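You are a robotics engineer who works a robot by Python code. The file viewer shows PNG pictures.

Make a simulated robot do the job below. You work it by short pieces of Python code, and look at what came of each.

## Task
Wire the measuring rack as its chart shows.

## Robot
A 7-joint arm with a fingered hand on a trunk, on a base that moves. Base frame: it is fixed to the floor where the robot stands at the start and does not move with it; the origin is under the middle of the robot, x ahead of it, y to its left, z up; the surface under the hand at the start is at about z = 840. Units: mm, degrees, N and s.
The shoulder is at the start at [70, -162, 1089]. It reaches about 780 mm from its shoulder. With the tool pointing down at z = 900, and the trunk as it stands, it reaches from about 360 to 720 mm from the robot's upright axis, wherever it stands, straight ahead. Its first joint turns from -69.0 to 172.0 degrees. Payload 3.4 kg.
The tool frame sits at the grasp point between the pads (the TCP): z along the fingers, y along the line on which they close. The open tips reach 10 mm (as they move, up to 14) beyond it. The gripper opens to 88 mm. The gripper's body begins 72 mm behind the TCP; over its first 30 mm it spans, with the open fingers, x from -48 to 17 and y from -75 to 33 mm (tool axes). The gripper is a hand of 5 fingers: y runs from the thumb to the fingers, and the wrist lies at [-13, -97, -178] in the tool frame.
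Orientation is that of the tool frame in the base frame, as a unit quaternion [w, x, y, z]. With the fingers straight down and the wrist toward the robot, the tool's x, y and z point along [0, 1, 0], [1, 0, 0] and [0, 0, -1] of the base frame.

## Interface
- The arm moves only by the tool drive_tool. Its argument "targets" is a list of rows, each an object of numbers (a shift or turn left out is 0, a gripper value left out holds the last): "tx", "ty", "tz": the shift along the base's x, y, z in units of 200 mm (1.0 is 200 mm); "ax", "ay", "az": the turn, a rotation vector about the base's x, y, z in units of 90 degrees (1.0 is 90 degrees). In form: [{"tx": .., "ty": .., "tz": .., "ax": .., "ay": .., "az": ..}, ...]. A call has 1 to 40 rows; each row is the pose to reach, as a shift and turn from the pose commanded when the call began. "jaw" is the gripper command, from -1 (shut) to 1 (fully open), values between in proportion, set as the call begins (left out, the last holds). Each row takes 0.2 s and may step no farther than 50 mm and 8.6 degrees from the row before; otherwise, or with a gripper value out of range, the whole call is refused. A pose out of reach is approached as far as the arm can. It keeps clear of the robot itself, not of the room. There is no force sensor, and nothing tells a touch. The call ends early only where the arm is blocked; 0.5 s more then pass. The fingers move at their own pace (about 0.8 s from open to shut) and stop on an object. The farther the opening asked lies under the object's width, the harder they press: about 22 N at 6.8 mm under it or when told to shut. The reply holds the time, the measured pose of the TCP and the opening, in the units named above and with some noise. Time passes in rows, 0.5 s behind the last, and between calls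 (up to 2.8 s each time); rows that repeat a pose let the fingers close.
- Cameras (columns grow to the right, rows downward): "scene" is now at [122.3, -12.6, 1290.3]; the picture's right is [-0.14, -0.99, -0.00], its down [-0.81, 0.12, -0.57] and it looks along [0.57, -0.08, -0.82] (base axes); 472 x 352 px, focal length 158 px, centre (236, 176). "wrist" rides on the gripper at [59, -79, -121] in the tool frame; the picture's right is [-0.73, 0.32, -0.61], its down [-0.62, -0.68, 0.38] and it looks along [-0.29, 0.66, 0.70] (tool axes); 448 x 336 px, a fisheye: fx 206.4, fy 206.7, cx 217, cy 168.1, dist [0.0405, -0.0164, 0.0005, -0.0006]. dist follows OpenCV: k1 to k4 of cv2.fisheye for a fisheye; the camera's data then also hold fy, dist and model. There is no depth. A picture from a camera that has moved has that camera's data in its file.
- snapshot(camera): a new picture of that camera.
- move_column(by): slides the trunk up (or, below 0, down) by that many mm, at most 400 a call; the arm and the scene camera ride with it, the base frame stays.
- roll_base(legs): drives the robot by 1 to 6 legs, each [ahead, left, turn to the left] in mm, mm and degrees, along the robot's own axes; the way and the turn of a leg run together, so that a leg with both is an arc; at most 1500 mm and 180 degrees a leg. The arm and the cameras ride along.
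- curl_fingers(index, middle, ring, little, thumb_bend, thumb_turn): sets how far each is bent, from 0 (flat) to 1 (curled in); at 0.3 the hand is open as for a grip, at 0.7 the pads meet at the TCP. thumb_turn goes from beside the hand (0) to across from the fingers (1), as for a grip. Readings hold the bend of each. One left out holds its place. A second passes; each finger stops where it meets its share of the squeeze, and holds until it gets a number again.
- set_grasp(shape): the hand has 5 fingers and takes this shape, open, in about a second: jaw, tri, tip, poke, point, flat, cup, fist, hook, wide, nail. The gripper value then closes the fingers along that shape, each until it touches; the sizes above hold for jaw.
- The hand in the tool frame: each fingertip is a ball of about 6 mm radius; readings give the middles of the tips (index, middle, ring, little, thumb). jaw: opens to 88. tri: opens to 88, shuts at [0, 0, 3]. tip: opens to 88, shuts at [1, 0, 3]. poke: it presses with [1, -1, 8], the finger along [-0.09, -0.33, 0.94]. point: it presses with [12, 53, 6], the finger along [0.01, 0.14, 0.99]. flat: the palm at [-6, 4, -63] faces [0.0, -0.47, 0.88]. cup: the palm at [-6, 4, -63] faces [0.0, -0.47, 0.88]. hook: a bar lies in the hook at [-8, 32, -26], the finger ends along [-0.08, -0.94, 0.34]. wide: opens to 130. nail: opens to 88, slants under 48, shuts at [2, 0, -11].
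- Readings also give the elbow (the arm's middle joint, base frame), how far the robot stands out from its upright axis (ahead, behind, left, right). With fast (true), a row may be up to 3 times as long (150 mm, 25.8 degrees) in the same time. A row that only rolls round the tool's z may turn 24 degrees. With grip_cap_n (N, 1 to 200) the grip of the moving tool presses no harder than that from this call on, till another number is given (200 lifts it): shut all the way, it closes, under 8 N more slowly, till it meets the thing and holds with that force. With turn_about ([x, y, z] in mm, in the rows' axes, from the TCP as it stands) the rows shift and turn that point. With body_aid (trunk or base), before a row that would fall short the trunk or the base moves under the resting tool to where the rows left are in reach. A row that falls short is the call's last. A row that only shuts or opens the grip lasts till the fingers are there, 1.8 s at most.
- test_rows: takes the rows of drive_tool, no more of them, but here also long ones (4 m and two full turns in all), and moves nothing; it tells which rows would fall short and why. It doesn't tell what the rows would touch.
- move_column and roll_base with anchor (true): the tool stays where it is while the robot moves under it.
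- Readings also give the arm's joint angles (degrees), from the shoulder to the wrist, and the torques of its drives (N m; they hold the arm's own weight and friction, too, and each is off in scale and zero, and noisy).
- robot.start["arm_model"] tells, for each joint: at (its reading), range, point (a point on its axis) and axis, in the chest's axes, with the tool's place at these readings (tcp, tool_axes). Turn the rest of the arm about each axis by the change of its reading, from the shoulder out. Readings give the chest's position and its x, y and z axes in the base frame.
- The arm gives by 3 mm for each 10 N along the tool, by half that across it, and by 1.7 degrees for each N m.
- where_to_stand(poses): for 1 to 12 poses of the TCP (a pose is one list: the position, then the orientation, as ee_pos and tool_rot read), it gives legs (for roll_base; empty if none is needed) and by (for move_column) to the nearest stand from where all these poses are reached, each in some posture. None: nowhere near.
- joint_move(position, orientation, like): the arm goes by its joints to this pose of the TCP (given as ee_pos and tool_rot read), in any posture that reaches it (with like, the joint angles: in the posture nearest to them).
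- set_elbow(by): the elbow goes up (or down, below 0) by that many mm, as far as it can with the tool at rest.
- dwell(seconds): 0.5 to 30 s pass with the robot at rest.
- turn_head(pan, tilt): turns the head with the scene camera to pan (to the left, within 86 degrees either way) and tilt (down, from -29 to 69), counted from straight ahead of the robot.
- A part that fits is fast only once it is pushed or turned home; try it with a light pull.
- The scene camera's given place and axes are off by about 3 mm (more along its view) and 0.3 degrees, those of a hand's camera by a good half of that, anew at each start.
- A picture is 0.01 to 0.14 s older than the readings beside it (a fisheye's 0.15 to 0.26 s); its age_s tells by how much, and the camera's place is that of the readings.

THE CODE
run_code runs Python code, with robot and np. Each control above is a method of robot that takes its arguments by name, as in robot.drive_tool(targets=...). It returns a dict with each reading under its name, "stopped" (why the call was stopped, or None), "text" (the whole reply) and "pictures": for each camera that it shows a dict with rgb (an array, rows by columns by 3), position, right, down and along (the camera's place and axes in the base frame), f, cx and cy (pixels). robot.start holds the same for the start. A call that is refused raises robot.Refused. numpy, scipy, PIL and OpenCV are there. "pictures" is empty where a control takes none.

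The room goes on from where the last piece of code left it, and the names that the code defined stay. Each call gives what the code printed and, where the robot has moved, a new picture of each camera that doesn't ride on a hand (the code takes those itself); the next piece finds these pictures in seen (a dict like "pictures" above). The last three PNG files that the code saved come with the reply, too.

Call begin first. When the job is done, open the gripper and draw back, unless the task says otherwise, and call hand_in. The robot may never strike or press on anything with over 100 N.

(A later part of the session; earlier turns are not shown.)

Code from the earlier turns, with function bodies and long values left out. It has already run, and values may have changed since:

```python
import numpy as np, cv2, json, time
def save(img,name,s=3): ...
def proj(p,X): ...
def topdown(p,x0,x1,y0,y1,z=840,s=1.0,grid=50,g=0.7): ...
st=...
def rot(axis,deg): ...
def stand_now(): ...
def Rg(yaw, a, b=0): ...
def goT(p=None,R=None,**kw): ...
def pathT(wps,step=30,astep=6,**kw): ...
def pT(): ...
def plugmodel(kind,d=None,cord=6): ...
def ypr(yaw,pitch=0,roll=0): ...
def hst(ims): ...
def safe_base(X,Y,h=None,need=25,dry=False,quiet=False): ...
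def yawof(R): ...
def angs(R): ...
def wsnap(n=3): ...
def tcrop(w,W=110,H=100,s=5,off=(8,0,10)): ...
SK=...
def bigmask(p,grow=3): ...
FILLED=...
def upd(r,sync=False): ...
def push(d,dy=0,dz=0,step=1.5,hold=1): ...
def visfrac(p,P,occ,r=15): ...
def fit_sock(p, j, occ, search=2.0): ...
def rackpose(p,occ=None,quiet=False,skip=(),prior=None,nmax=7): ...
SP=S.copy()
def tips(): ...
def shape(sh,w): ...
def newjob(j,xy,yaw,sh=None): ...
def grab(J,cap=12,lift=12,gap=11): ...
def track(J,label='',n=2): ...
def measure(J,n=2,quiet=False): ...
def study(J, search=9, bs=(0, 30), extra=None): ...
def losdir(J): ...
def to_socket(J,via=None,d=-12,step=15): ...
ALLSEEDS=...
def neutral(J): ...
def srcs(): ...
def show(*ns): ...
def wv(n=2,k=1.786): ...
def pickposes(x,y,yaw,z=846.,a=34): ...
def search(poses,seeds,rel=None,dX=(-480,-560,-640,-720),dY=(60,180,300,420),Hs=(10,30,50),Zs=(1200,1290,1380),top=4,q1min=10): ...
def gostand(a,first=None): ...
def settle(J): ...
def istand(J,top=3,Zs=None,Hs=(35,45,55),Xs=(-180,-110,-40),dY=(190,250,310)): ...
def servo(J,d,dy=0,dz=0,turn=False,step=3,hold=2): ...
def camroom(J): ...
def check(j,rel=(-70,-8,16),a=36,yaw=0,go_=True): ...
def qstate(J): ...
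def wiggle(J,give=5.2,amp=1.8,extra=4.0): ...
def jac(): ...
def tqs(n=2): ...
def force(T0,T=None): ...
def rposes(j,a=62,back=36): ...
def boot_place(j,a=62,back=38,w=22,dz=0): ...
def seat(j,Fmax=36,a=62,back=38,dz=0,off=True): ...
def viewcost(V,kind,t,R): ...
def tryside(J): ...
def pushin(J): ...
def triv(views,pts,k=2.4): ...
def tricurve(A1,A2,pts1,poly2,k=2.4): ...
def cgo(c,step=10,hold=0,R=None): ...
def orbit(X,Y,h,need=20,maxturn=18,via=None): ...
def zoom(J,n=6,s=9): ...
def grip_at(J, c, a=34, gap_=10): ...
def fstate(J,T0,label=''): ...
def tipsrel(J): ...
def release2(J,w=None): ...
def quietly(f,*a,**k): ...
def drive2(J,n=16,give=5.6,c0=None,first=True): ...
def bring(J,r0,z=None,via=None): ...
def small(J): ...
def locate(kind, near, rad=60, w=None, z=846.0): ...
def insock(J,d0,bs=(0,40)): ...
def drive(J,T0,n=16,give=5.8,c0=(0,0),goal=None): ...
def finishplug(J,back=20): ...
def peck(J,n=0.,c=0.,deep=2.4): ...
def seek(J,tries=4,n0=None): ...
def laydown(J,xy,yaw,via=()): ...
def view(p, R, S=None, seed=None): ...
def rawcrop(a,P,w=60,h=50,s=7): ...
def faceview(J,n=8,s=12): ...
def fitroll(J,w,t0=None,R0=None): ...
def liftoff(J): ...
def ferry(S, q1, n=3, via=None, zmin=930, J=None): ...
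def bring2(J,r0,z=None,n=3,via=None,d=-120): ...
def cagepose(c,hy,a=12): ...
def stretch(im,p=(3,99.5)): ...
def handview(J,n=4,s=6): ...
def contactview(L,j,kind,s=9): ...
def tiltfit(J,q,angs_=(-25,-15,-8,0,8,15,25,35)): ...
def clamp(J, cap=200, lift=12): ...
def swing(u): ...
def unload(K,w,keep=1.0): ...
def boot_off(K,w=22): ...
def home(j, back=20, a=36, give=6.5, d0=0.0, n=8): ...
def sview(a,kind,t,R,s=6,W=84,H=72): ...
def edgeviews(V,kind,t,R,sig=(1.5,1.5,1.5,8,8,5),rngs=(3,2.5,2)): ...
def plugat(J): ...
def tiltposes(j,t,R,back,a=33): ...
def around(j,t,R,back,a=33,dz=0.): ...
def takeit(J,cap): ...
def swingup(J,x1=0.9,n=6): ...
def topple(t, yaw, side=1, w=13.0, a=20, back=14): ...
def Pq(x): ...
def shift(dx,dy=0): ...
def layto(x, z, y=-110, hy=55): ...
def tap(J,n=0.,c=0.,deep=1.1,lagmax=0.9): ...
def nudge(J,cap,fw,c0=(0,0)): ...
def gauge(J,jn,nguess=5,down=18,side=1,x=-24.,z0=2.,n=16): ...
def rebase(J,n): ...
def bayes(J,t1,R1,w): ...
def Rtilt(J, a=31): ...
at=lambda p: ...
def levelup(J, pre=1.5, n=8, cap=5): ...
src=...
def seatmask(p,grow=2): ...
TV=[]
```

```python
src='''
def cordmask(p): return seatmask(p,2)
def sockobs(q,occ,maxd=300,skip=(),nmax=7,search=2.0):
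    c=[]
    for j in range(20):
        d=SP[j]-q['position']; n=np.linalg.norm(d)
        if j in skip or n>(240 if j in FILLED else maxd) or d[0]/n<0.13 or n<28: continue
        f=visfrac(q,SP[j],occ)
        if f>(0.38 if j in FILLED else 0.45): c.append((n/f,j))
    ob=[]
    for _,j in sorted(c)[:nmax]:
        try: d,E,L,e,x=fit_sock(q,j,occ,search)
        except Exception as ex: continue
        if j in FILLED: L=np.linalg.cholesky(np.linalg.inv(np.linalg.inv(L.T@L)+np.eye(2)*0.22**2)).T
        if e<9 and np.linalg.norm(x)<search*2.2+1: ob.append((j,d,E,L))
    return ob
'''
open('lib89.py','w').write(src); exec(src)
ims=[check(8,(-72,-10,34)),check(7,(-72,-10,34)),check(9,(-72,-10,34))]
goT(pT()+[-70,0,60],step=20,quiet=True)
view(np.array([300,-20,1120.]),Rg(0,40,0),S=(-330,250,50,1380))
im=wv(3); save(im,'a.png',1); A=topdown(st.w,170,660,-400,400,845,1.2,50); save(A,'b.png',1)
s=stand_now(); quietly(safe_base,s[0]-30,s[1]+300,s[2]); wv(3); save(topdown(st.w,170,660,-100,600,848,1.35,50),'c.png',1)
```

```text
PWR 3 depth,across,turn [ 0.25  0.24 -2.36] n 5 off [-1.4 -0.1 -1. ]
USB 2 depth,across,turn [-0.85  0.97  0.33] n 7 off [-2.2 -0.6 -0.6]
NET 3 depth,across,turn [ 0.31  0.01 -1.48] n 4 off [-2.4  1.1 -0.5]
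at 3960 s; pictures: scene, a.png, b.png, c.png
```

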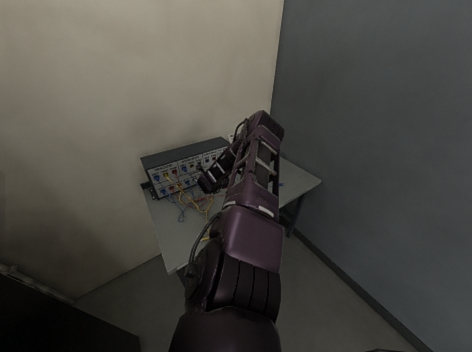

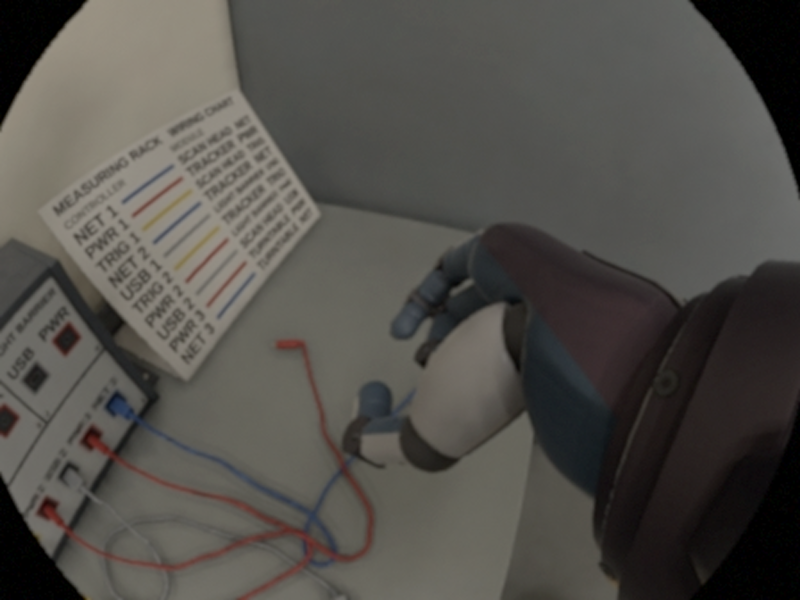

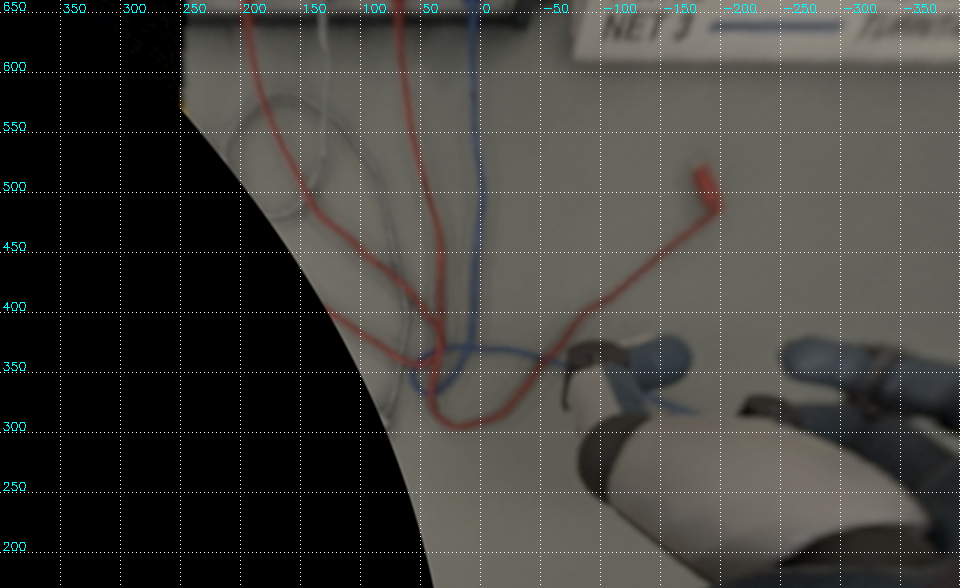

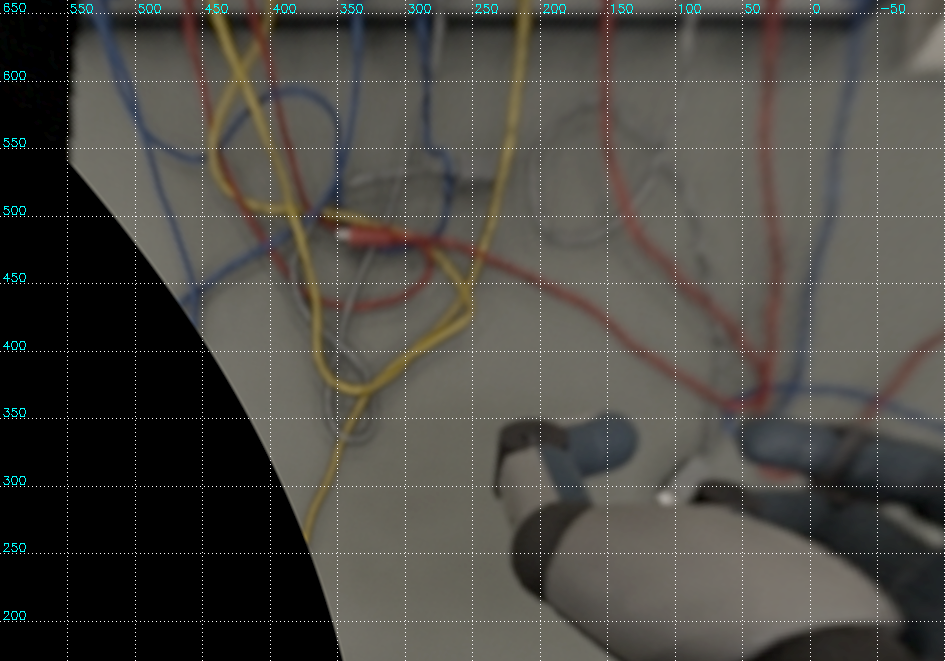

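```python
R=RK@Rg(0,38); view(SP[8]+[-75,-5,50],R,S=(-125,370,55,1180))
ims=home(8,back=21,a=38,d0=-0.5,give=6.5); ims.append(check(8,(-50,-5,40),a=34)); save(hst(ims),'a.png',1.2)
```

```text
ix [3.3, 6.0, -9.7] th [2.2, -12.9, -10.5] d 18.9 w 3.8 [-0.4 -0.3 -1.6]
PWR 3 travel/give 0.3/2.6 0.4/4.4 1.3/5.7 1.6/6.1 F [16. -1. -2.] ix [2.9, 6.7, -10.0] th [0.5, -12.7, -11.9] d 19.6 w 3.5
PWR 3 depth,across,turn [ 0.27  0.46 -1.63] n 5 off [-2.1  0.3 -2.4]
PWR 3 depth,across,turn [ 0.68  0.61 -1.36] n 5 off [-1.9  0.2 -0.5]
at 3985 s; pictures: scene, a.png
```

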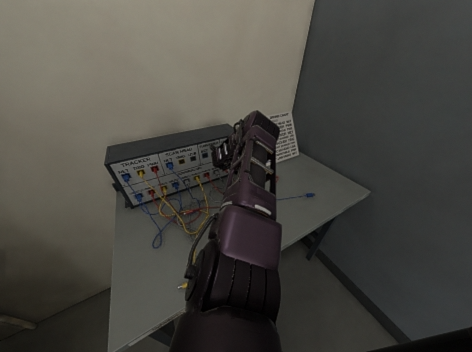

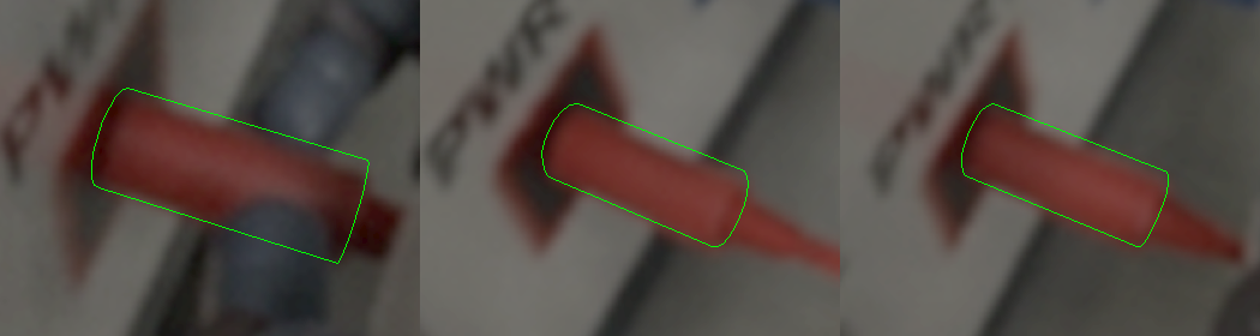

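```python
src='''
def Rwant(J):
    if getattr(J,'atilt',None): return Rtilt(J,J.atilt)
    R=RK@J.Rh.T
    if J.kind in('trig','pwr'):
        y=R[:,1]; R=rot(RK[:,0],np.degrees(np.arcsin(y[2]))+getattr(J,'roll',0))@R
    return R
'''
open('lib90.py','w').write(src); exec(src)
goT(pT()+[-70,0,40],step=20,quiet=True)
P=pickposes(518,-183,20)[:2]+pickposes(518,-183,20,a=18)[2:]
r=search(P,[ALLSEEDS[0]],dX=(-660,-710,-760),dY=(40,110,180),Hs=(55,63,71),Zs=(1200,1250,1300),top=3)
gostand(r[0]); shape('nail',23)
im=wv(3); xy,yw=locate('pwr',(505,-188),rad=45,w=st.w); print(xy,yw); save(im,'b.png',1)
```

```text
18.4 58 (-271, -20, 55, 1200) [ 44  93 -92  54 -63  29 -83] [  50   88  -75   60 -123   63  -60]
17.0 58 (-271, -90, 63, 1200) [ 42  98 -96  62 -69  25 -67] [  38   92  -68   64 -119   64  -52]
15.7 58 (-171, -160, 71, 1200) [  45  114 -105   99 -125   24   -2] [  27  109  -73   98 -119   65  -20]
stand [-266.  -19.   56. 1199.] tcp [ 486. -199.  949.] q [ 47. 102. -81.  63. -75.  40. -76.]
[ 516.47 -180.71] 26.38733734987833
at 3995 s; pictures: scene, b.png
```

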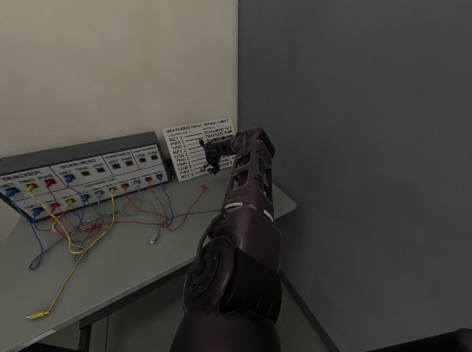

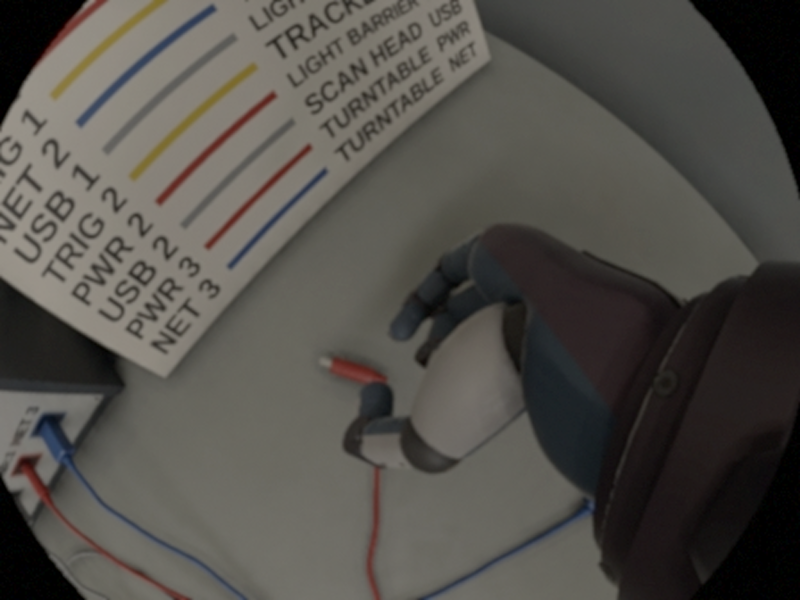

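```python
J=newjob(17,xy,yw,'nail'); J.hy=None
im=study(J,6); print(J.t.round(1),angs(J.R).round(1)); settle(J); print(J.t.round(1),angs(J.R).round(1),st.q.round(),J.off.round(1))
J.back=18; J.zc=846.0; J.ang_a=19; J.hy=yawof(J.R)-3
ims=grab(J,cap=5,lift=8); print(J.w0['cp'].round(1),J.w0['tp'].round(1),st.q.round())
goT(pT()+[-10,10,35],step=6,quiet=True,free=False,hold=1); ims.append(track(J,'out'))
save(hst([im]+ims),'a.png',0.8)
```

```text
views [ 515.9 -180.7  845.9] [24.5  0.4  0. ] pinch z 845.8
[ 515.9 -180.7  845.9] [24.5  0.4  0. ]
fit pwr [ 515.8 -180.7  846.2] [24.2  0.   0. ] rms 6.5
[ 515.8 -180.7  846.2] [24.2  0.   0. ] [  38.   95.  -90.   76. -148.   37.  -13.] [-0.8 -0.9  0.5]
off [-0.1 -0.7  0.1] shut ix [2.7, 6.0, -9.5] th [1.8, -14.1, -12.2] d 20.3 w 7.5
fit pwr [ 516.5 -182.1  846.2] [25.3  0.   0. ] rms 8.2
pinch in plug [-19.1   0.7   0.5] in-hand a 18.9
lift trk [ 0.1 -0.3 -0.4] dp [0.2 0.5 0.4 0.6 0.4] rms 11 ix [2.7, 6.0, -9.5] th [1.8, -14.1, -12.2] d 20.3 w 7.2
[ 501.6 -191.9  834.7] [ 501.9 -192.9  835.7] [  43.   82.  -82.   54. -122.   50.  -51.]
out trk [ 0.2 -0.2  0.5] dp [0.3 0.5 0.5 0.1 0.9] rms 12 ix [2.7, 6.0, -9.5] th [1.8, -14.1, -12.2] d 20.3 w 7.2
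at 4007 s; pictures: scene, a.png
```

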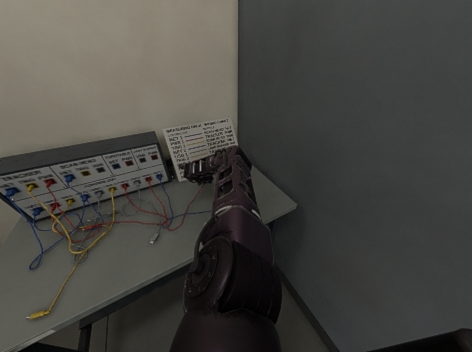

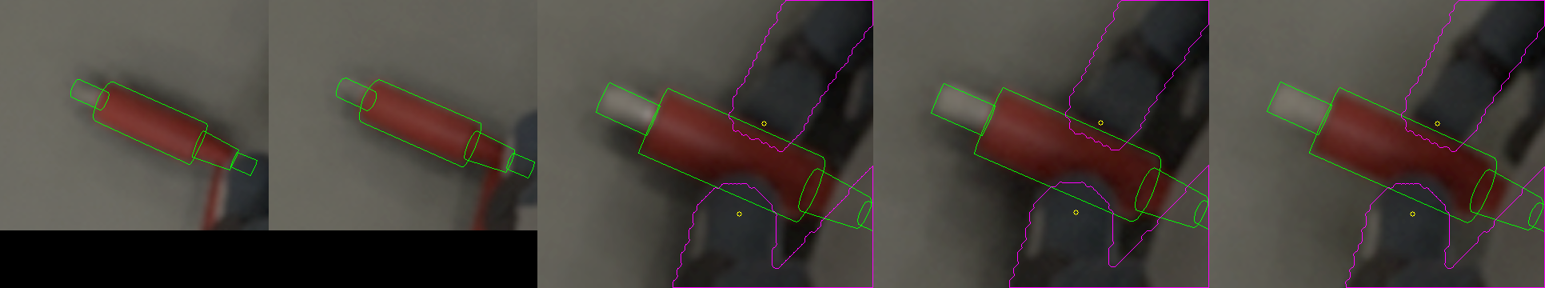

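```python
J.atilt=33
r=istand(J,Xs=(-170,-130),dY=(235,280),Hs=(50,56),Zs=(1280,1310),top=2)
bring2(J,r[0],z=1020,n=3)
to_socket(J,d=-12,step=10); servo(J,-6,turn=True); measure(J); print(tips(),st.q.round(),J.a['position'].round())
save(handview(J,n=3,s=6),'a.png',1.2); save(wv(1),'b.png',1)
```

```text
27.4 24 (-130, 393, 56, 1310) [  30  105  -91   90 -133   54    6] [  27   89  -75   52 -119   50  -26]
25.6 24 (-130, 393, 56, 1280) [  31  109  -89   94 -131   55    2] [  25   93  -70   57 -118   53  -27]
leg 1 [ 498.  -91. 1017.] trk [ 0.3 -0.2  0.4] dp [0.5 0.5 0.6 0.2 0.8] rms 13 ix [2.7, 6.0, -9.5] th [1.8, -14.1, -12.2] d 20.3 w 7.2
leg 2 [ 499.    9. 1004.] trk [ 0.3 -0.1  0.6] dp [0.4 0.5 0.6 0.  1. ] rms 13 ix [2.7, 6.0, -9.5] th [1.8, -14.1, -12.2] d 20.3 w 7.2
leg 3 [ 496.  114. 1001.] trk [ 0.3 -0.1 -0.1] dp [0.4 0.5 0.6 0.5 0.6] rms 12 ix [2.7, 6.0, -9.5] th [1.8, -14.1, -12.2] d 20.3 w 7.2
[  32.  108.  -95.   99. -137.   56.   12.] [ 496.  114. 1001.]
  tip [-12.5  -0.2  -1.3] ang [-0. 15. -1.] trk [ 0.2 -0.3 -0.1] dp [0.3 0.6 0.4 0.4 0.6] off [-0.7 -0.5 -1.4] n 4
  tip [-5.8 -0.1  0.6] ang [-1. 15. -1.] trk [ 0.2 -0.4  0.7] dp [ 0.3  0.6  0.3 -0.   1. ] off [ 0.1  0.  -1.1] n 4
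ix [2.7, 6.0, -9.5] th [1.8, -14.1, -12.2] d 20.3 w 7.2 [  34.   94.  -86.   63. -122.   51.  -17.] [ 598.  190. 1132.]
at 4024 s; pictures: scene, a.png, b.png
```

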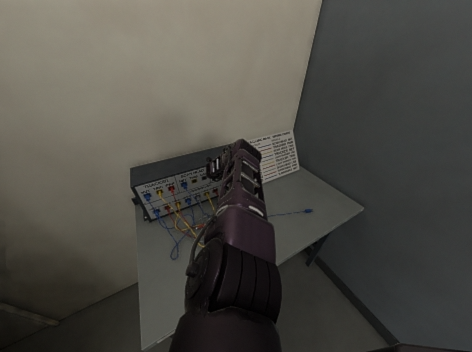

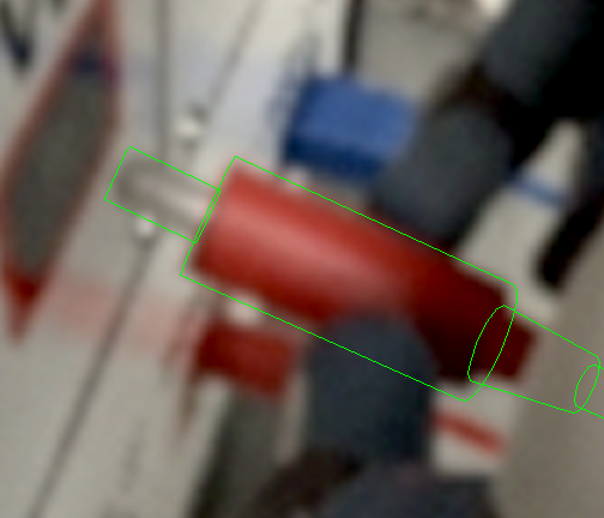

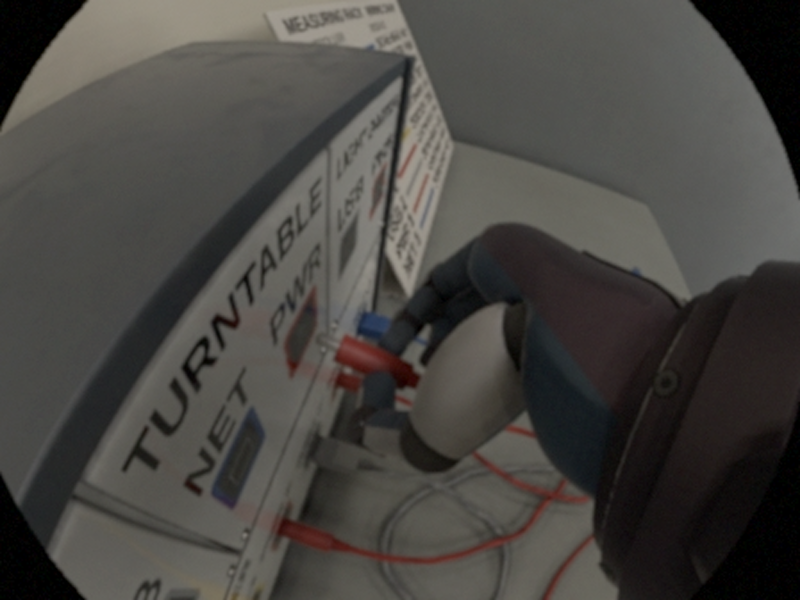

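```python
src='''
def touch(J,n=0.,c=0.2,pre=(1.0,0.6)):
    for k in range(10):
        v=losdir(J); u=np.array([v[1],-v[0]]); e=-v*n+u*c-J.rel[1:]; en=np.hypot(e@v*0.7,e@u)
        if J.rel[0]>-1.0: break
        push(min(1.3,-J.rel[0]*0.45+0.1) if en<0.5 or J.rel[0]<-3 or k>6 else 0.1,*np.clip(e*0.6,-1,1),step=2,hold=1); measure(J,n=2,quiet=True)
    J.off0=neutral(J); print('touch',J.rel.round(1),'off0',J.off0.round(1))
    for s in pre: push(s,step=1); measure(J,n=2)
'''
open('lib91.py','w').write(src); exec(src)
touch(J,0.0,0.2)
ims=levelup(J,n=6); save(hst(ims),'a.png',1.2); save(handview(J,n=2,s=5),'b.png',1)
```

```text
touch [-0.  -0.8 -0.2] off0 [-0.5  0.3 -1.2]
  tip [ 0.3 -1.  -0.1] ang [-3. 17.  1.] trk [-0.2 -1.   4.4] dp [-0.2  0.8 -0.3 -2.2  3.2] off [-0.2 -0.2 -1.8] n 4
  tip [ 0.4 -1.1 -0.1] ang [-3. 18.  1.] trk [-0.4 -1.1  5.2] dp [-0.4  0.8 -0.4 -2.7  3.6] off [-0.3  0.  -1.9] n 4
u 0.17 X 1.0 c -0.5 tips [-26.5   0.7  -6.4] trk [-0.3 -0.9  2.5] d 20.3
u 0.33 X 1.2 c -0.6 tips [-26.5   1.7  -5.3] trk [ 0.3 -0.7  1.6] d 20.8
u 0.50 X 1.3 c -0.8 tips [-26.4   1.5  -4.5] trk [ 0.1 -1.2  1.7] d 20.8
u 0.67 X 1.6 c -0.6 tips [-26.4   0.9  -2.7] trk [ 0.2 -0.7 -3.2] d 20.8
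u 0.83 X 1.7 c -0.5 tips [-26.6   1.1  -1.2] trk [ 0.4 -0.8 -5. ] d 20.8
u 1.00 X 1.8 c -0.6 tips [-25.9   1.3   0.3] trk [-0.2 -0.9 -5.5] d 20.8
at 4034 s; pictures: scene, a.png, b.png
```

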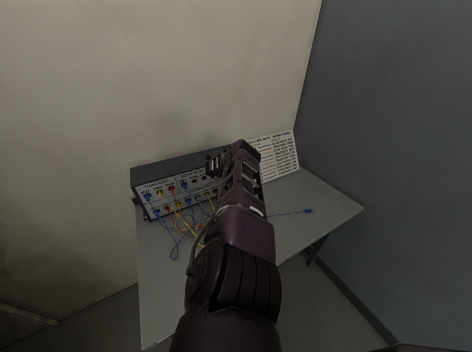

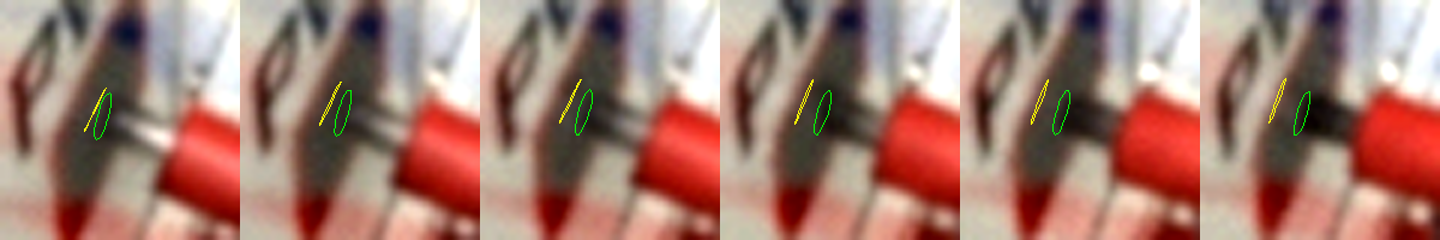

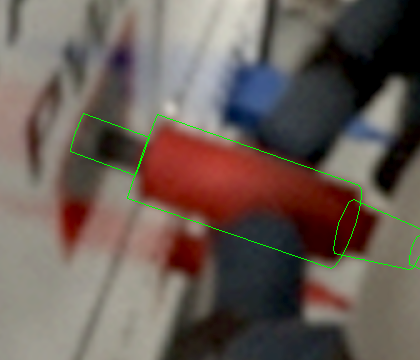

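```python
src='''
def pushround(J,goal=9.3):
    measure(J,n=3,quiet=True); v=losdir(J); rebase(J,-float(J.rel[1:]@v)); J.based=1; measure(J,n=2); ims=[]
    for cap,fw in ((7,0.6),(10,0.8),(13,0.9),(16,0.9),(19,1.0)): ims.append(nudge(J,cap,fw))
    x0=tipsrel(J)[0]-J.rel[0]
    for k in range(14):
        g=J.off0[0]-J.a['off'][0]; ims.append(nudge(J,200,float(np.clip(6.2-g,0.3,1.6)))); g=J.off0[0]-J.a['off'][0]; x=tipsrel(J)[0]-x0
        if (J.rel[0]>goal and g>4.3) or x>goal+4.5 or (g>6 and x>goal-0.5): break
    return ims
'''
open('lib92.py','w').write(src); exec(src)
ims=pushround(J); print(J.a['position'].round())
save(hst(ims[-4:]+[handview(J,n=1,s=4)]),'a.png',1.2)
```

```text
rebased: pinch in plug [-17.9   0.    0.1] in-hand a 32.4 yaw 1.5
  tip [ 1.6 -0.3  0.5] ang [-3.  1. -3.] trk [ 0.  -0.   0.3] dp [ 0.1  0.  -0.  -0.2  0.1] off [ 0.6  1.  -1.6] n 3
7 depth 1.8 give -1.2 tips [-25.4   0.4   0.6] plug [ 0.5 -0.4] dp [-0.5 -0.  -0.5  0.5  0.1] d 20.5
10 depth 2.4 give -0.8 tips [-24.5  -2.4   1.1] plug [-2.6  1.5] dp [ 0.1 -0.4  0.5  9.1 -0.3] d 20.4
13 depth 1.8 give -0.8 tips [-22.9   1.3  -0.7] plug [ 2.2 -3.9] dp [-1.4  0.9 -2.5 -6.   4.1] d 18.5
16 depth 2.4 give -0.8 tips [-23.6  -0.2   1.1] plug [ 0.7 -2.6] dp [-2.2  0.7 -2.6 -1.5  1.8] d 17.9
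19 depth 3.2 give -0.1 tips [-22.4   0.5   2.3] plug [0.9 0.8] dp [-1.7  1.2 -1.   0.6 -1.5] d 17.6
200 depth 3.7 give 0.7 tips [-21.5  -0.3   2.3] plug [0.4 0.1] dp [-2.2  0.9 -1.7  0.8 -2. ] d 16.4
200 depth 4.1 give 1.7 tips [-20.9  -0.6   2. ] plug [ 0.1 -0.5] dp [-2.5  1.  -1.9  0.7 -1.9] d 16.4
200 depth 4.4 give 2.4 tips [-21.1  -0.4   2.7] plug [ 0.3 -0. ] dp [-2.9  1.1 -1.8  2.   0.7] d 17.0
200 depth 5.2 give 3.1 tips [-20.6  -1.5   2.8] plug [-0.5 -0.4] dp [-3.2  0.4 -2.5  2.7 -1.4] d 18.8
200 depth 6.0 give 3.6 tips [-19.2  -0.4   3.1] plug [-0.1  2.1] dp [-3.5  0.8 -0.5  4.2 -2.5] d 16.4
200 depth 10.0 give 3.1 tips [-16.8   0.1   2.3] plug [0.4 1. ] dp [-2.   1.  -0.8  2.1 -0.7] d 16.4
200 depth 11.7 give 3.5 tips [-15.6   0.1   2. ] plug [0.4 0.4] dp [-1.4  1.1 -1.1  2.4 -1. ] d 16.4
200 depth 11.6 give 5.0 tips [-15.6   0.2   2.1] plug [0.6 0.3] dp [-1.6  1.1 -1.2  2.  -0.6] d 16.4
[ 617.  189. 1140.]
at 4046 s; pictures: scene, a.png
```

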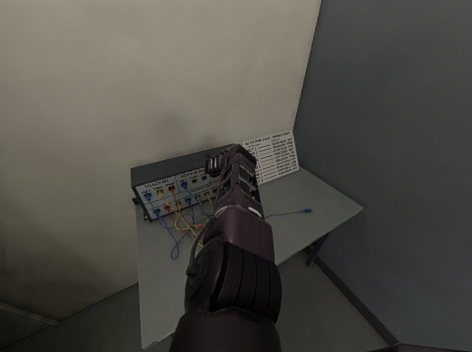

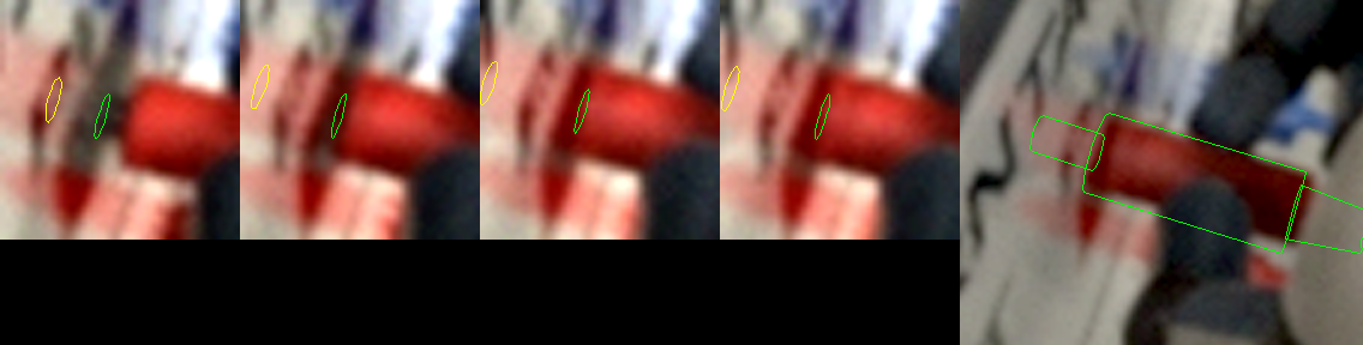

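```python
nudge(J,200,0.8); unload(J,23,1.5); FILLED[17]=0.; ims=[stretch(check(17,(-72,-10,34))),stretch(check(17,(-55,-5,40),a=34))]
save(hst(ims),'a.png',1.5); save(wv(1),'b.png',1)
```

```text
200 depth 11.6 give 5.4 tips [-15.2  -0.    2.5] plug [0.3 0.8] dp [-1.9  1.1 -1.1  2.  -0.7] d 16.4
TT PWR depth,across,turn [ 1.84 -0.37 -1.24] n 4 off [-1.4  0.1 -1.5]
TT PWR depth,across,turn [-0.64 -0.86 -3.15] n 4 off [-2.2  0.3 -1. ]
at 4053 s; pictures: scene, a.png, b.png
```

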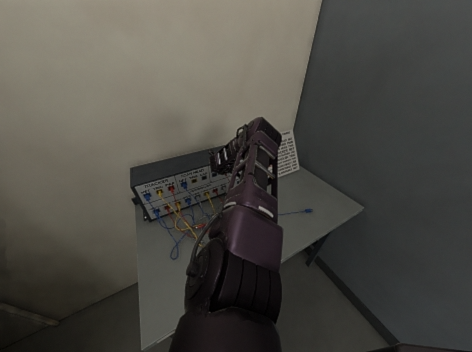

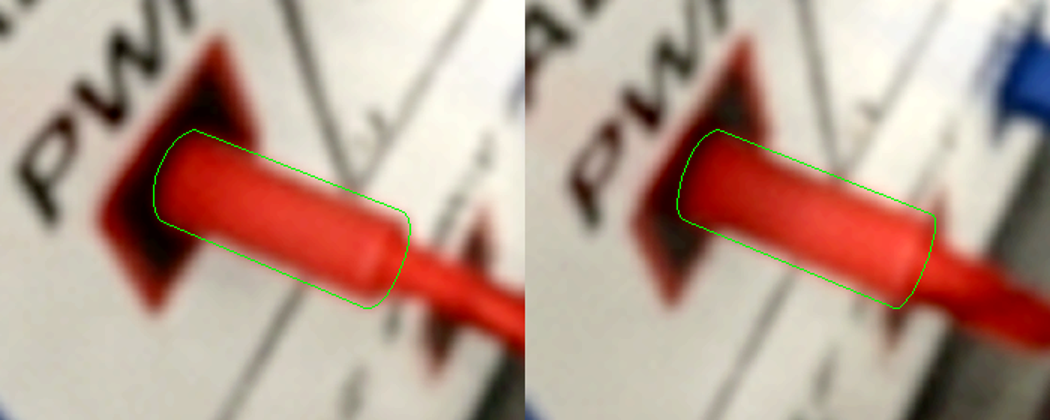

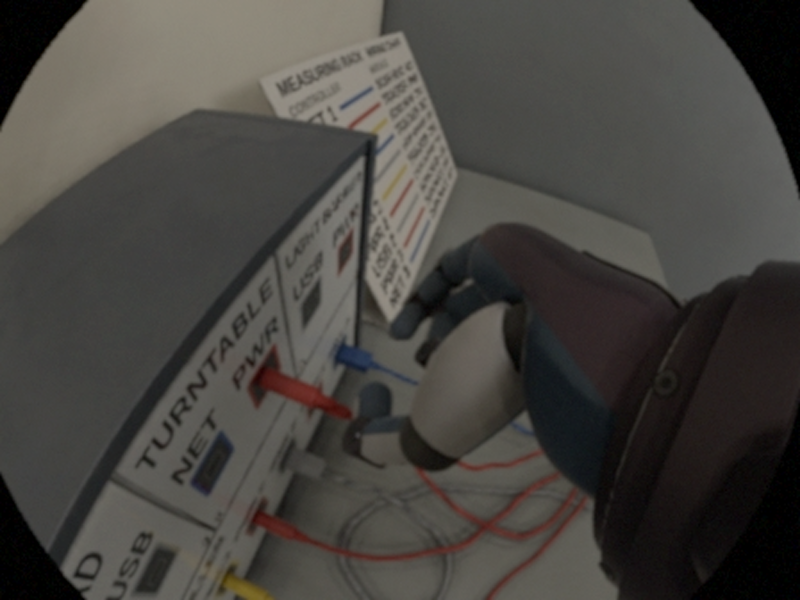

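```python
goT(pT()+[-80,0,40],step=20,quiet=True)
def survey(Ys=(250,560),X=-330):
    ims=[]
    for k,Y in enumerate(Ys):
        if k==0: view(np.array([X+620,Y-270,1120.]),Rg(0,40,0),S=(X,Y,50,1380))
        else: s=stand_now(); quietly(safe_base,X,Y,50)
        upd(robot.dwell(seconds=0.5),True); im=wv(3); ims.append(topdown(st.w,170,660,Y-620,min(Y+60,620),846,1.35,50))
    return ims
ims=survey((230,580)); save(ims[0],'a.png',1); save(ims[1],'b.png',1); save(wv(1),'c.png',1)
```

```text
at 4065 s; pictures: scene, a.png, b.png, c.png
```

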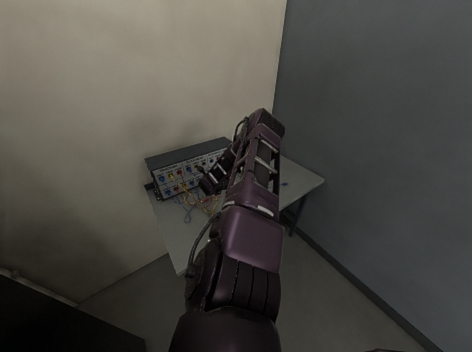

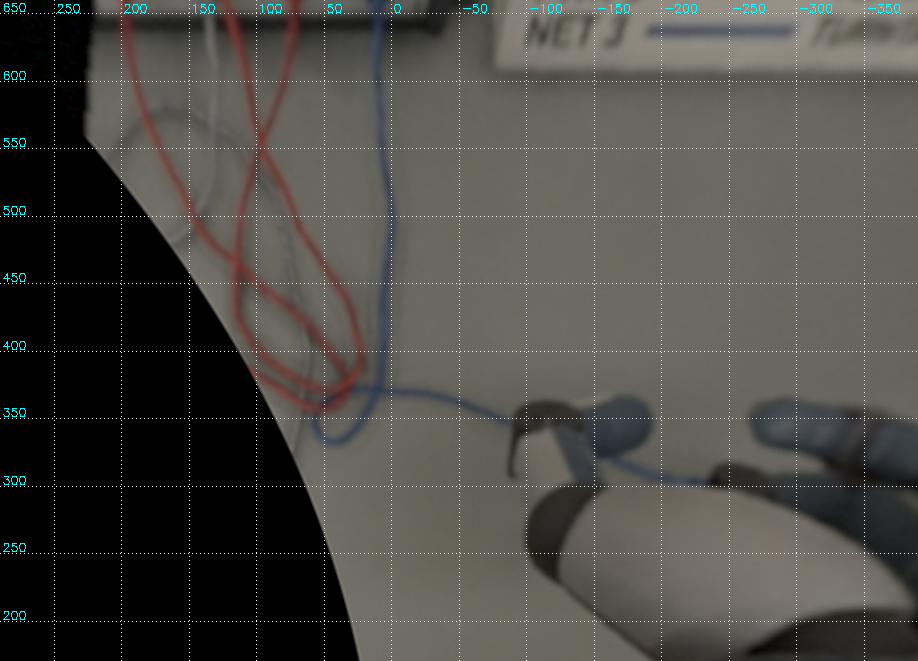

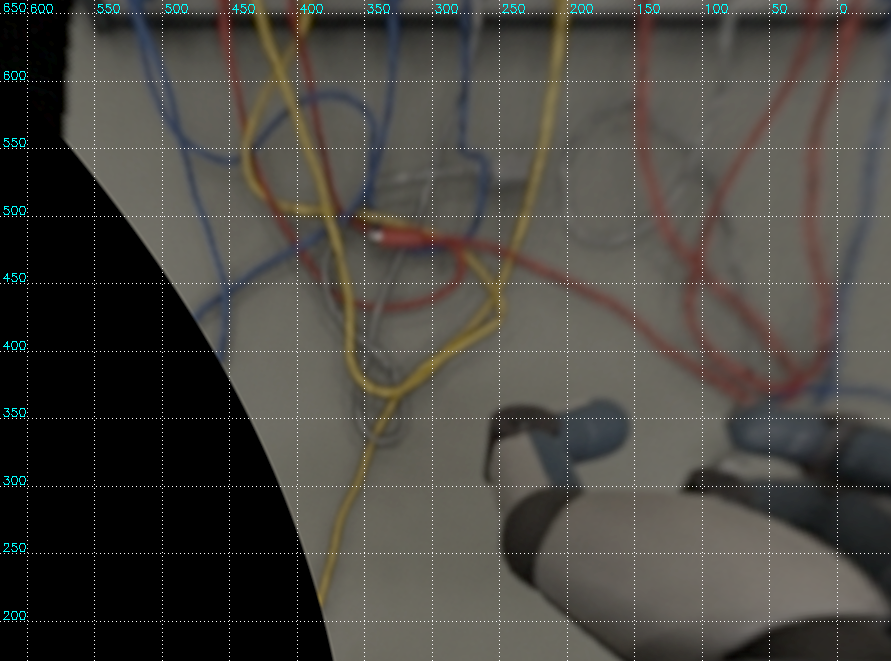

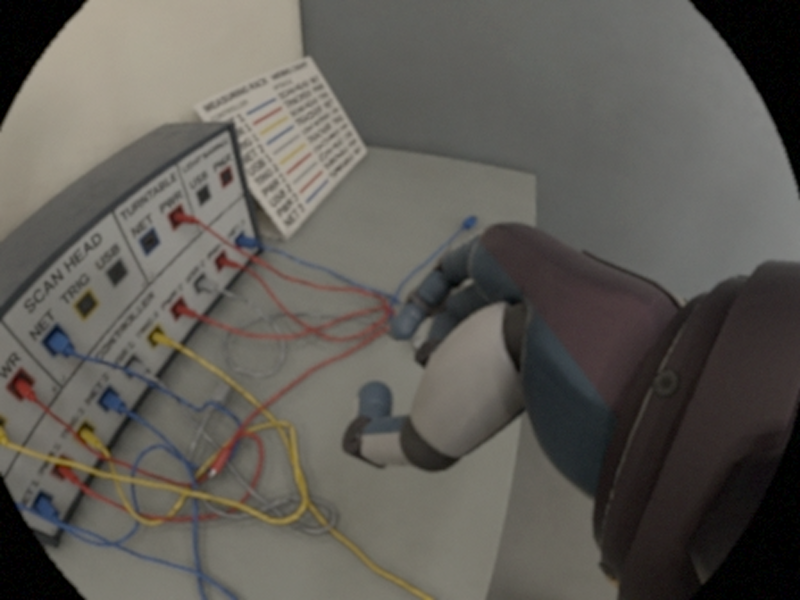

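```python
P=pickposes(335,-238,-40)+[cagepose((275,-245,846),-15,15),cagepose((330,-240,846),-15,15)]
r=search(P,[[49,114,-105,65,-72,36,-40]],dX=(-540,-590,-640),dY=(380,440,500),Hs=(42,50,58),Zs=(1130,1180,1230),top=3)
gostand(r[0]); goT(*cagepose((262,-240,900),-15,15),step=20,astep=6,hold=3,quiet=True)
im=wv(3); save(im,'a.png',1); save(topdown(st.w,240,380,-300,-140,846,4,20),'b.png',1)
```

```text
19.6 42 (-334, 152, 58, 1130) [  28  118 -102   78  -68   29  -15] [  4  98 -85  48 -65  44 -56]
19.0 42 (-284, 272, 42, 1130) [ 29 113 -92  71 -71  33 -29] [  4  92 -62  41 -87  49 -64]
17.2 42 (-284, 212, 50, 1130) [  26  119 -100   83  -73   25  -16] [  0 102 -80  58 -75  39 -51]
stand [-338.  146.   58. 1131.] tcp [ 291. -221.  953.] q [ 30. 128. -94.  81. -68.  40. -21.]
at 4077 s; pictures: scene, a.png, b.png
```

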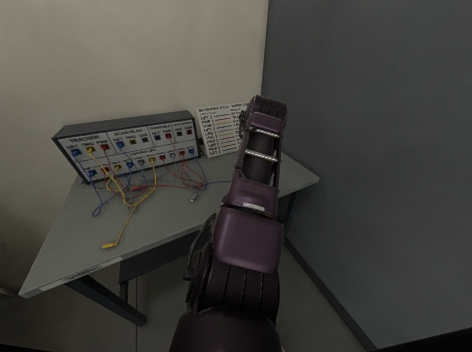

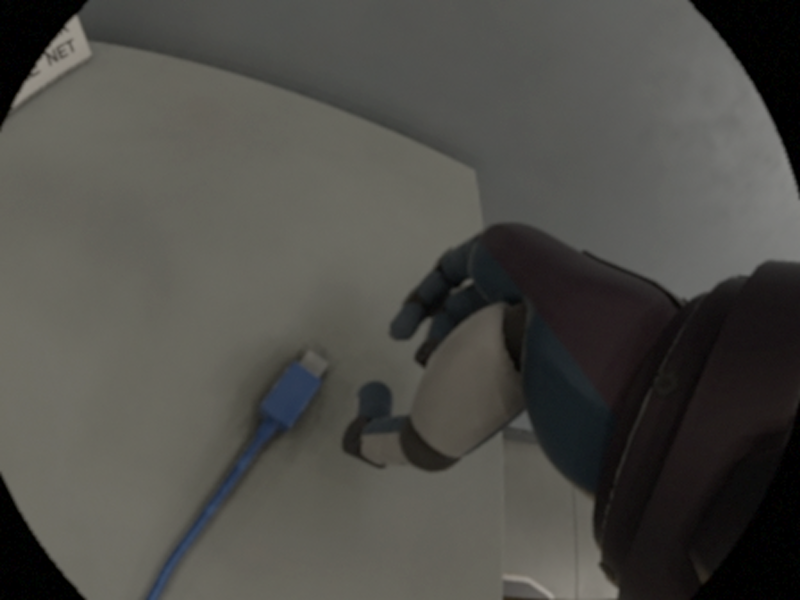

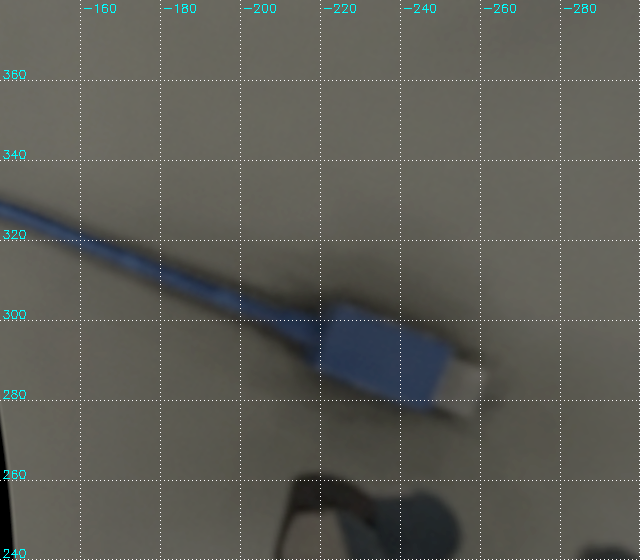

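```python
src='''
def sweep(H,y0,y1,r=36,side=14,hy=-15,a=12,z=847.5):
    # swing a lying plug about its boot with the poking finger
    if st.last['shape']!='poke': upd(robot.set_grasp(shape='poke'),True)
    f=np.array(st.last['fingertips'])[0]; R=Rg(hy,a); sg=np.sign(y1-y0); at=lambda y,s,zz:np.r_[H,zz]+ypr(y)@[r,-sg*s,0]-R@f
    goT(at(y0,side+7,z+30),R,step=18,astep=6,hold=2,quiet=True); o=rackpose(wsnap(2),quiet=True)['off']; goT(at(y0,side+7,z)-o,step=6,hold=1,quiet=True,free=False); ims=[tcrop(wsnap(1),s=3)]
    Y=np.linspace(y0,y1,7)
    for part in (Y[:4],Y[4:]): pathT([(at(y,side,z)-o,R) for y in part],step=4,hold=1,quiet=True,free=False); ims.append(tcrop(wsnap(1),s=3))
    goT(at(y1,side+4,z)-o,step=3,quiet=True,free=False); goT(pT()+[-20,0,45],step=12,hold=2,quiet=True,free=False); return ims
'''
open('lib93.py','w').write(src); exec(src)
ims=sweep((299,-210),-108,-28); save(hst(ims),'a.png',1); save(wv(3),'b.png',1); print(locate('net',(320,-228),rad=55,w=st.w))
```

```text
(array([ 334.5 , -258.81]), -103.66769297969658)
at 4088 s; pictures: scene, a.png, b.png
```

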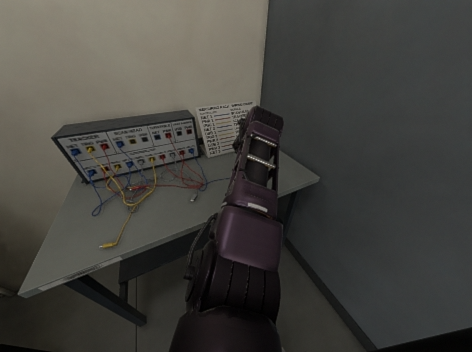

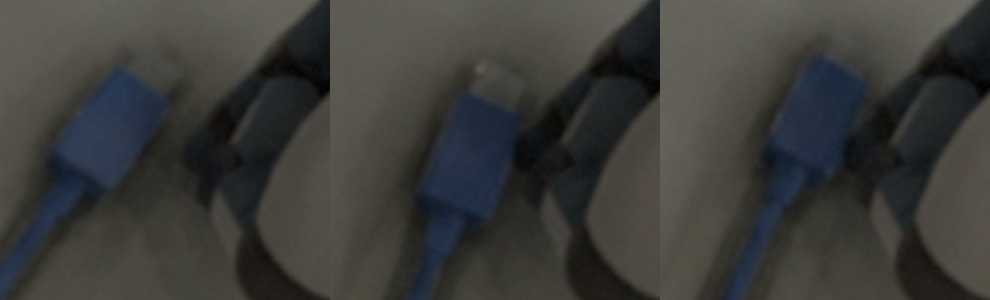

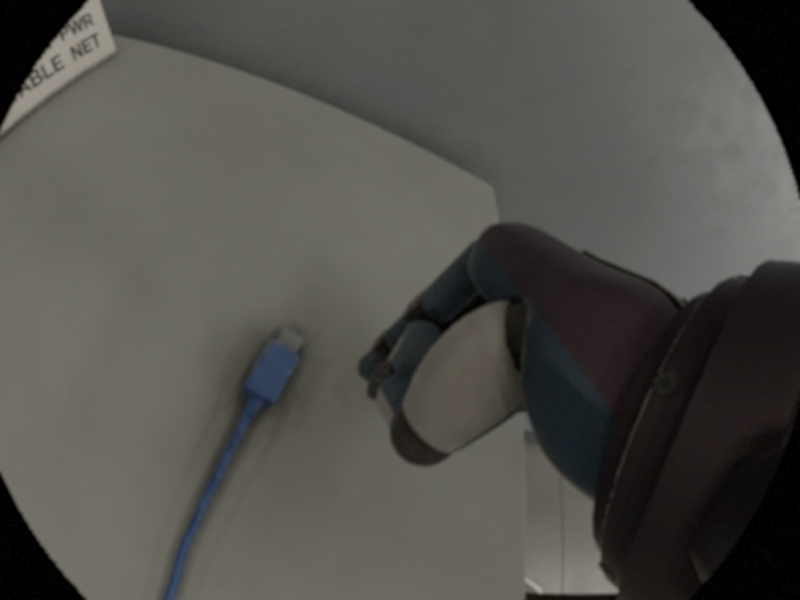

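```python
import time
SRC=srcs()
print(sorted(SRC.keys()) if isinstance(SRC,dict) else type(SRC))
import inspect
```

```text
['CView', 'GP', 'Job', 'R2q', 'RTc', 'Rchart', 'Rg', 'Rtilt', 'Rwant', 'Short', 'St', 'View', '_leg', 'adjust', 'angs', 'around', 'auto', 'base_now', 'base_path_clear', 'baseto', 'bayes', 'bigmask', 'blur1', 'boot_off', 'boot_place', 'box', 'boxd', 'boxpose', 'bright', 'bring', 'bring2', 'cage', 'camR', 'camroom', 'camtool', 'chain', 'chartpts', 'check', 'chroma', 'clamp', 'clear', 'column', 'column_keep', 'cordmask', 'cpose', 'crop', 'crude', 'cyl', 'drag', 'drawmask', 'drive', 'drive2', 'edge_hand', 'edge_plane', 'edge_views', 'edgedefs', 'edgefit', 'edgeobs', 'edgeres', 'edgeviews', 'ferry', 'find_sock', 'findstand', 'finish', 'finishplug', 'fit2d', 'fit_free', 'fit_hand', 'fit_plane', 'fit_sock', 'fit_table', 'fit_track', 'fit_views', 'fk_chest', 'flat', 'force', 'frT', 'fstate', 'gap', 'gauge', 'gauss', 'gb', 'glide', 'gn', 'go', 'goT', 'gostand', 'goto', 'gp', 'gpose', 'grab', 'grasp_pose', 'grip_at', 'handat', 'handmask', 'held', 'hold_seated', 'holdmask', 'home', 'hoverpose', 'ikT', 'ik_chest', 'iknear', 'info', 'inhand', 'insock', 'insview', 'interp', 'intool', 'ipose', 'istand', 'jac', 'jawfor', 'jclear', 'jmoveT', 'jmoveq', 'laydown', 'letgo', 'levelup', 'locate', 'logR', 'look', 'lookat', 'losdir', 'lowest', 'measure', 'minclear', 'missed', 'mkpath', 'mkview', 'neutral', 'newjob', 'nextaim', 'nominal_inhand', 'nudge', 'obres', 'onplane', 'onz', 'orbit', 'overlay', 'pT', 'pathT', 'peck', 'pic', 'pickposes', 'plan', 'plugat', 'plugmask', 'plugmodel', 'poseq', 'pretest', 'proj', 'push', 'pushin', 'pushround', 'q2R', 'qdev', 'qsplit', 'qstate', 'quietly', 'rackpose', 'raster', 'ray', 'rebase', 'rect', 'regrip', 'reinit', 'release', 'release2',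 'reposture', 'rise', 'rot', 'row', 'rposes', 'runpath', 'safe_base', 'safe_jmove', 'save', 'scenetop', 'scn', 'search', 'seat', 'seat_edges', 'seated', 'seatmask', 'seek', 'servo', 'setdown', 'settle', 'shape', 'shifted', 'show_hand', 'show_ins', 'showedges', 'small', 'snapT', 'sockcrop', 'sockmodel', 'sockobs', 'sockpt', 'spheres', 'square', 'stand_now', 'standok', 'state', 'study', 'sweep', 'swingup', 'takeit', 'tap', 'test', 'testT', 'tiltposes', 'tipprior', 'tiprel', 'tips', 'tipsof', 'tipsrel', 'toT', 'to_socket', 'tool_for', 'topdown', 'topple', 'touch', 'tqs', 'track', 'travel', 'tri', 'tri3', 'tricurve', 'triv', 'tryside', 'twist', 'unit', 'unload', 'upd', 'view', 'viewcost', 'visfrac', 'visible', 'wiggle', 'wsnap', 'wv', 'yawof', 'ypr']
at 4088 s; pictures: none, as the robot has not moved
```

```python
for n in ['cage','letgo','crude','laydown','gostand','search','pickposes','view']:
    show(n)
```

```text
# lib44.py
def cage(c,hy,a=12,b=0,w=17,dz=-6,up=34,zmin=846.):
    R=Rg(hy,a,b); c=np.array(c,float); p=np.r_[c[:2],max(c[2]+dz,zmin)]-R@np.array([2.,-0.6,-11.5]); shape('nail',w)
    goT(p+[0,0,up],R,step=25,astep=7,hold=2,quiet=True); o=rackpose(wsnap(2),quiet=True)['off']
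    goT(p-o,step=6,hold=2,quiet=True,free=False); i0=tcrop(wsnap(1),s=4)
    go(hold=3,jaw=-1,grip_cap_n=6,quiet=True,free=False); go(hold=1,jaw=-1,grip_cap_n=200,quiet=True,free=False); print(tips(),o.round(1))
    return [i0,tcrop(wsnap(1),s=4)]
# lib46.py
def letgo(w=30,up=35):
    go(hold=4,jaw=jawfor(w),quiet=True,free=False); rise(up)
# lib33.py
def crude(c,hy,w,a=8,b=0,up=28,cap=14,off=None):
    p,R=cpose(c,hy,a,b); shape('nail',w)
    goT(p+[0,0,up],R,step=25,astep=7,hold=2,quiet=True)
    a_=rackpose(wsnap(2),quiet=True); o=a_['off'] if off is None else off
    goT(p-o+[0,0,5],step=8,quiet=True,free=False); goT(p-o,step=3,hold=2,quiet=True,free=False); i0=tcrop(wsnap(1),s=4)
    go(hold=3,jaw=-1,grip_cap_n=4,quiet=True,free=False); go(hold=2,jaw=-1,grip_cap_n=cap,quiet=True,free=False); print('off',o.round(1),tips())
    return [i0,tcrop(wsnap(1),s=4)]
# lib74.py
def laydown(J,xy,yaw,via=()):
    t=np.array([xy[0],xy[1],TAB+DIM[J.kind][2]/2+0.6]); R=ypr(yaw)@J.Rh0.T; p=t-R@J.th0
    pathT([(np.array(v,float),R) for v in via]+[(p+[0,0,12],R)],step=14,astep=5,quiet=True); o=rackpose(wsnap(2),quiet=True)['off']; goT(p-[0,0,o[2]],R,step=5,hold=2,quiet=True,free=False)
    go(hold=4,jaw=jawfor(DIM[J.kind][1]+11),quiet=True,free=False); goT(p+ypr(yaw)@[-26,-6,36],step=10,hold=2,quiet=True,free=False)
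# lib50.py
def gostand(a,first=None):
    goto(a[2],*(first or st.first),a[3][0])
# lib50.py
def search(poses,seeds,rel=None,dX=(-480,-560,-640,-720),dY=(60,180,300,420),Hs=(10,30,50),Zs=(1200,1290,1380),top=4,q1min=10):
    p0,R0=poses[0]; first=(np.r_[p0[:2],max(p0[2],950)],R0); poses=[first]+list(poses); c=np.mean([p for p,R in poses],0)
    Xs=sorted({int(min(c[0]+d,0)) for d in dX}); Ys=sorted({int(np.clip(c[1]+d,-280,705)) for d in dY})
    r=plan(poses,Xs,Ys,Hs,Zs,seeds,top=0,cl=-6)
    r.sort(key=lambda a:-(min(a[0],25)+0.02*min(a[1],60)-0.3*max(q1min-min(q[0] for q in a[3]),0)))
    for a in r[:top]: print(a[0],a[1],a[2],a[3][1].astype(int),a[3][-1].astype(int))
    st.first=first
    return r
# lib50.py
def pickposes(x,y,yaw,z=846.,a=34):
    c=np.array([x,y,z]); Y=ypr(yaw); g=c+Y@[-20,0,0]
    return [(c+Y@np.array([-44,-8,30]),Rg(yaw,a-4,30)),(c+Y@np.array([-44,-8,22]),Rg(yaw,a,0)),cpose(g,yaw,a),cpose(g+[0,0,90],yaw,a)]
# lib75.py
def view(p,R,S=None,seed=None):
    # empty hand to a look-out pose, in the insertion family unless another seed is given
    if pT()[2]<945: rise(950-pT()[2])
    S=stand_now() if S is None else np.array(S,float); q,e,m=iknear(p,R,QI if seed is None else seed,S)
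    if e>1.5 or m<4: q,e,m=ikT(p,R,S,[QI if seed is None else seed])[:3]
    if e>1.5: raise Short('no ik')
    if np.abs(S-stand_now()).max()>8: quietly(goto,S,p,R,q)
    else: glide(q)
at 4088 s; pictures: none, as the robot has not moved
```

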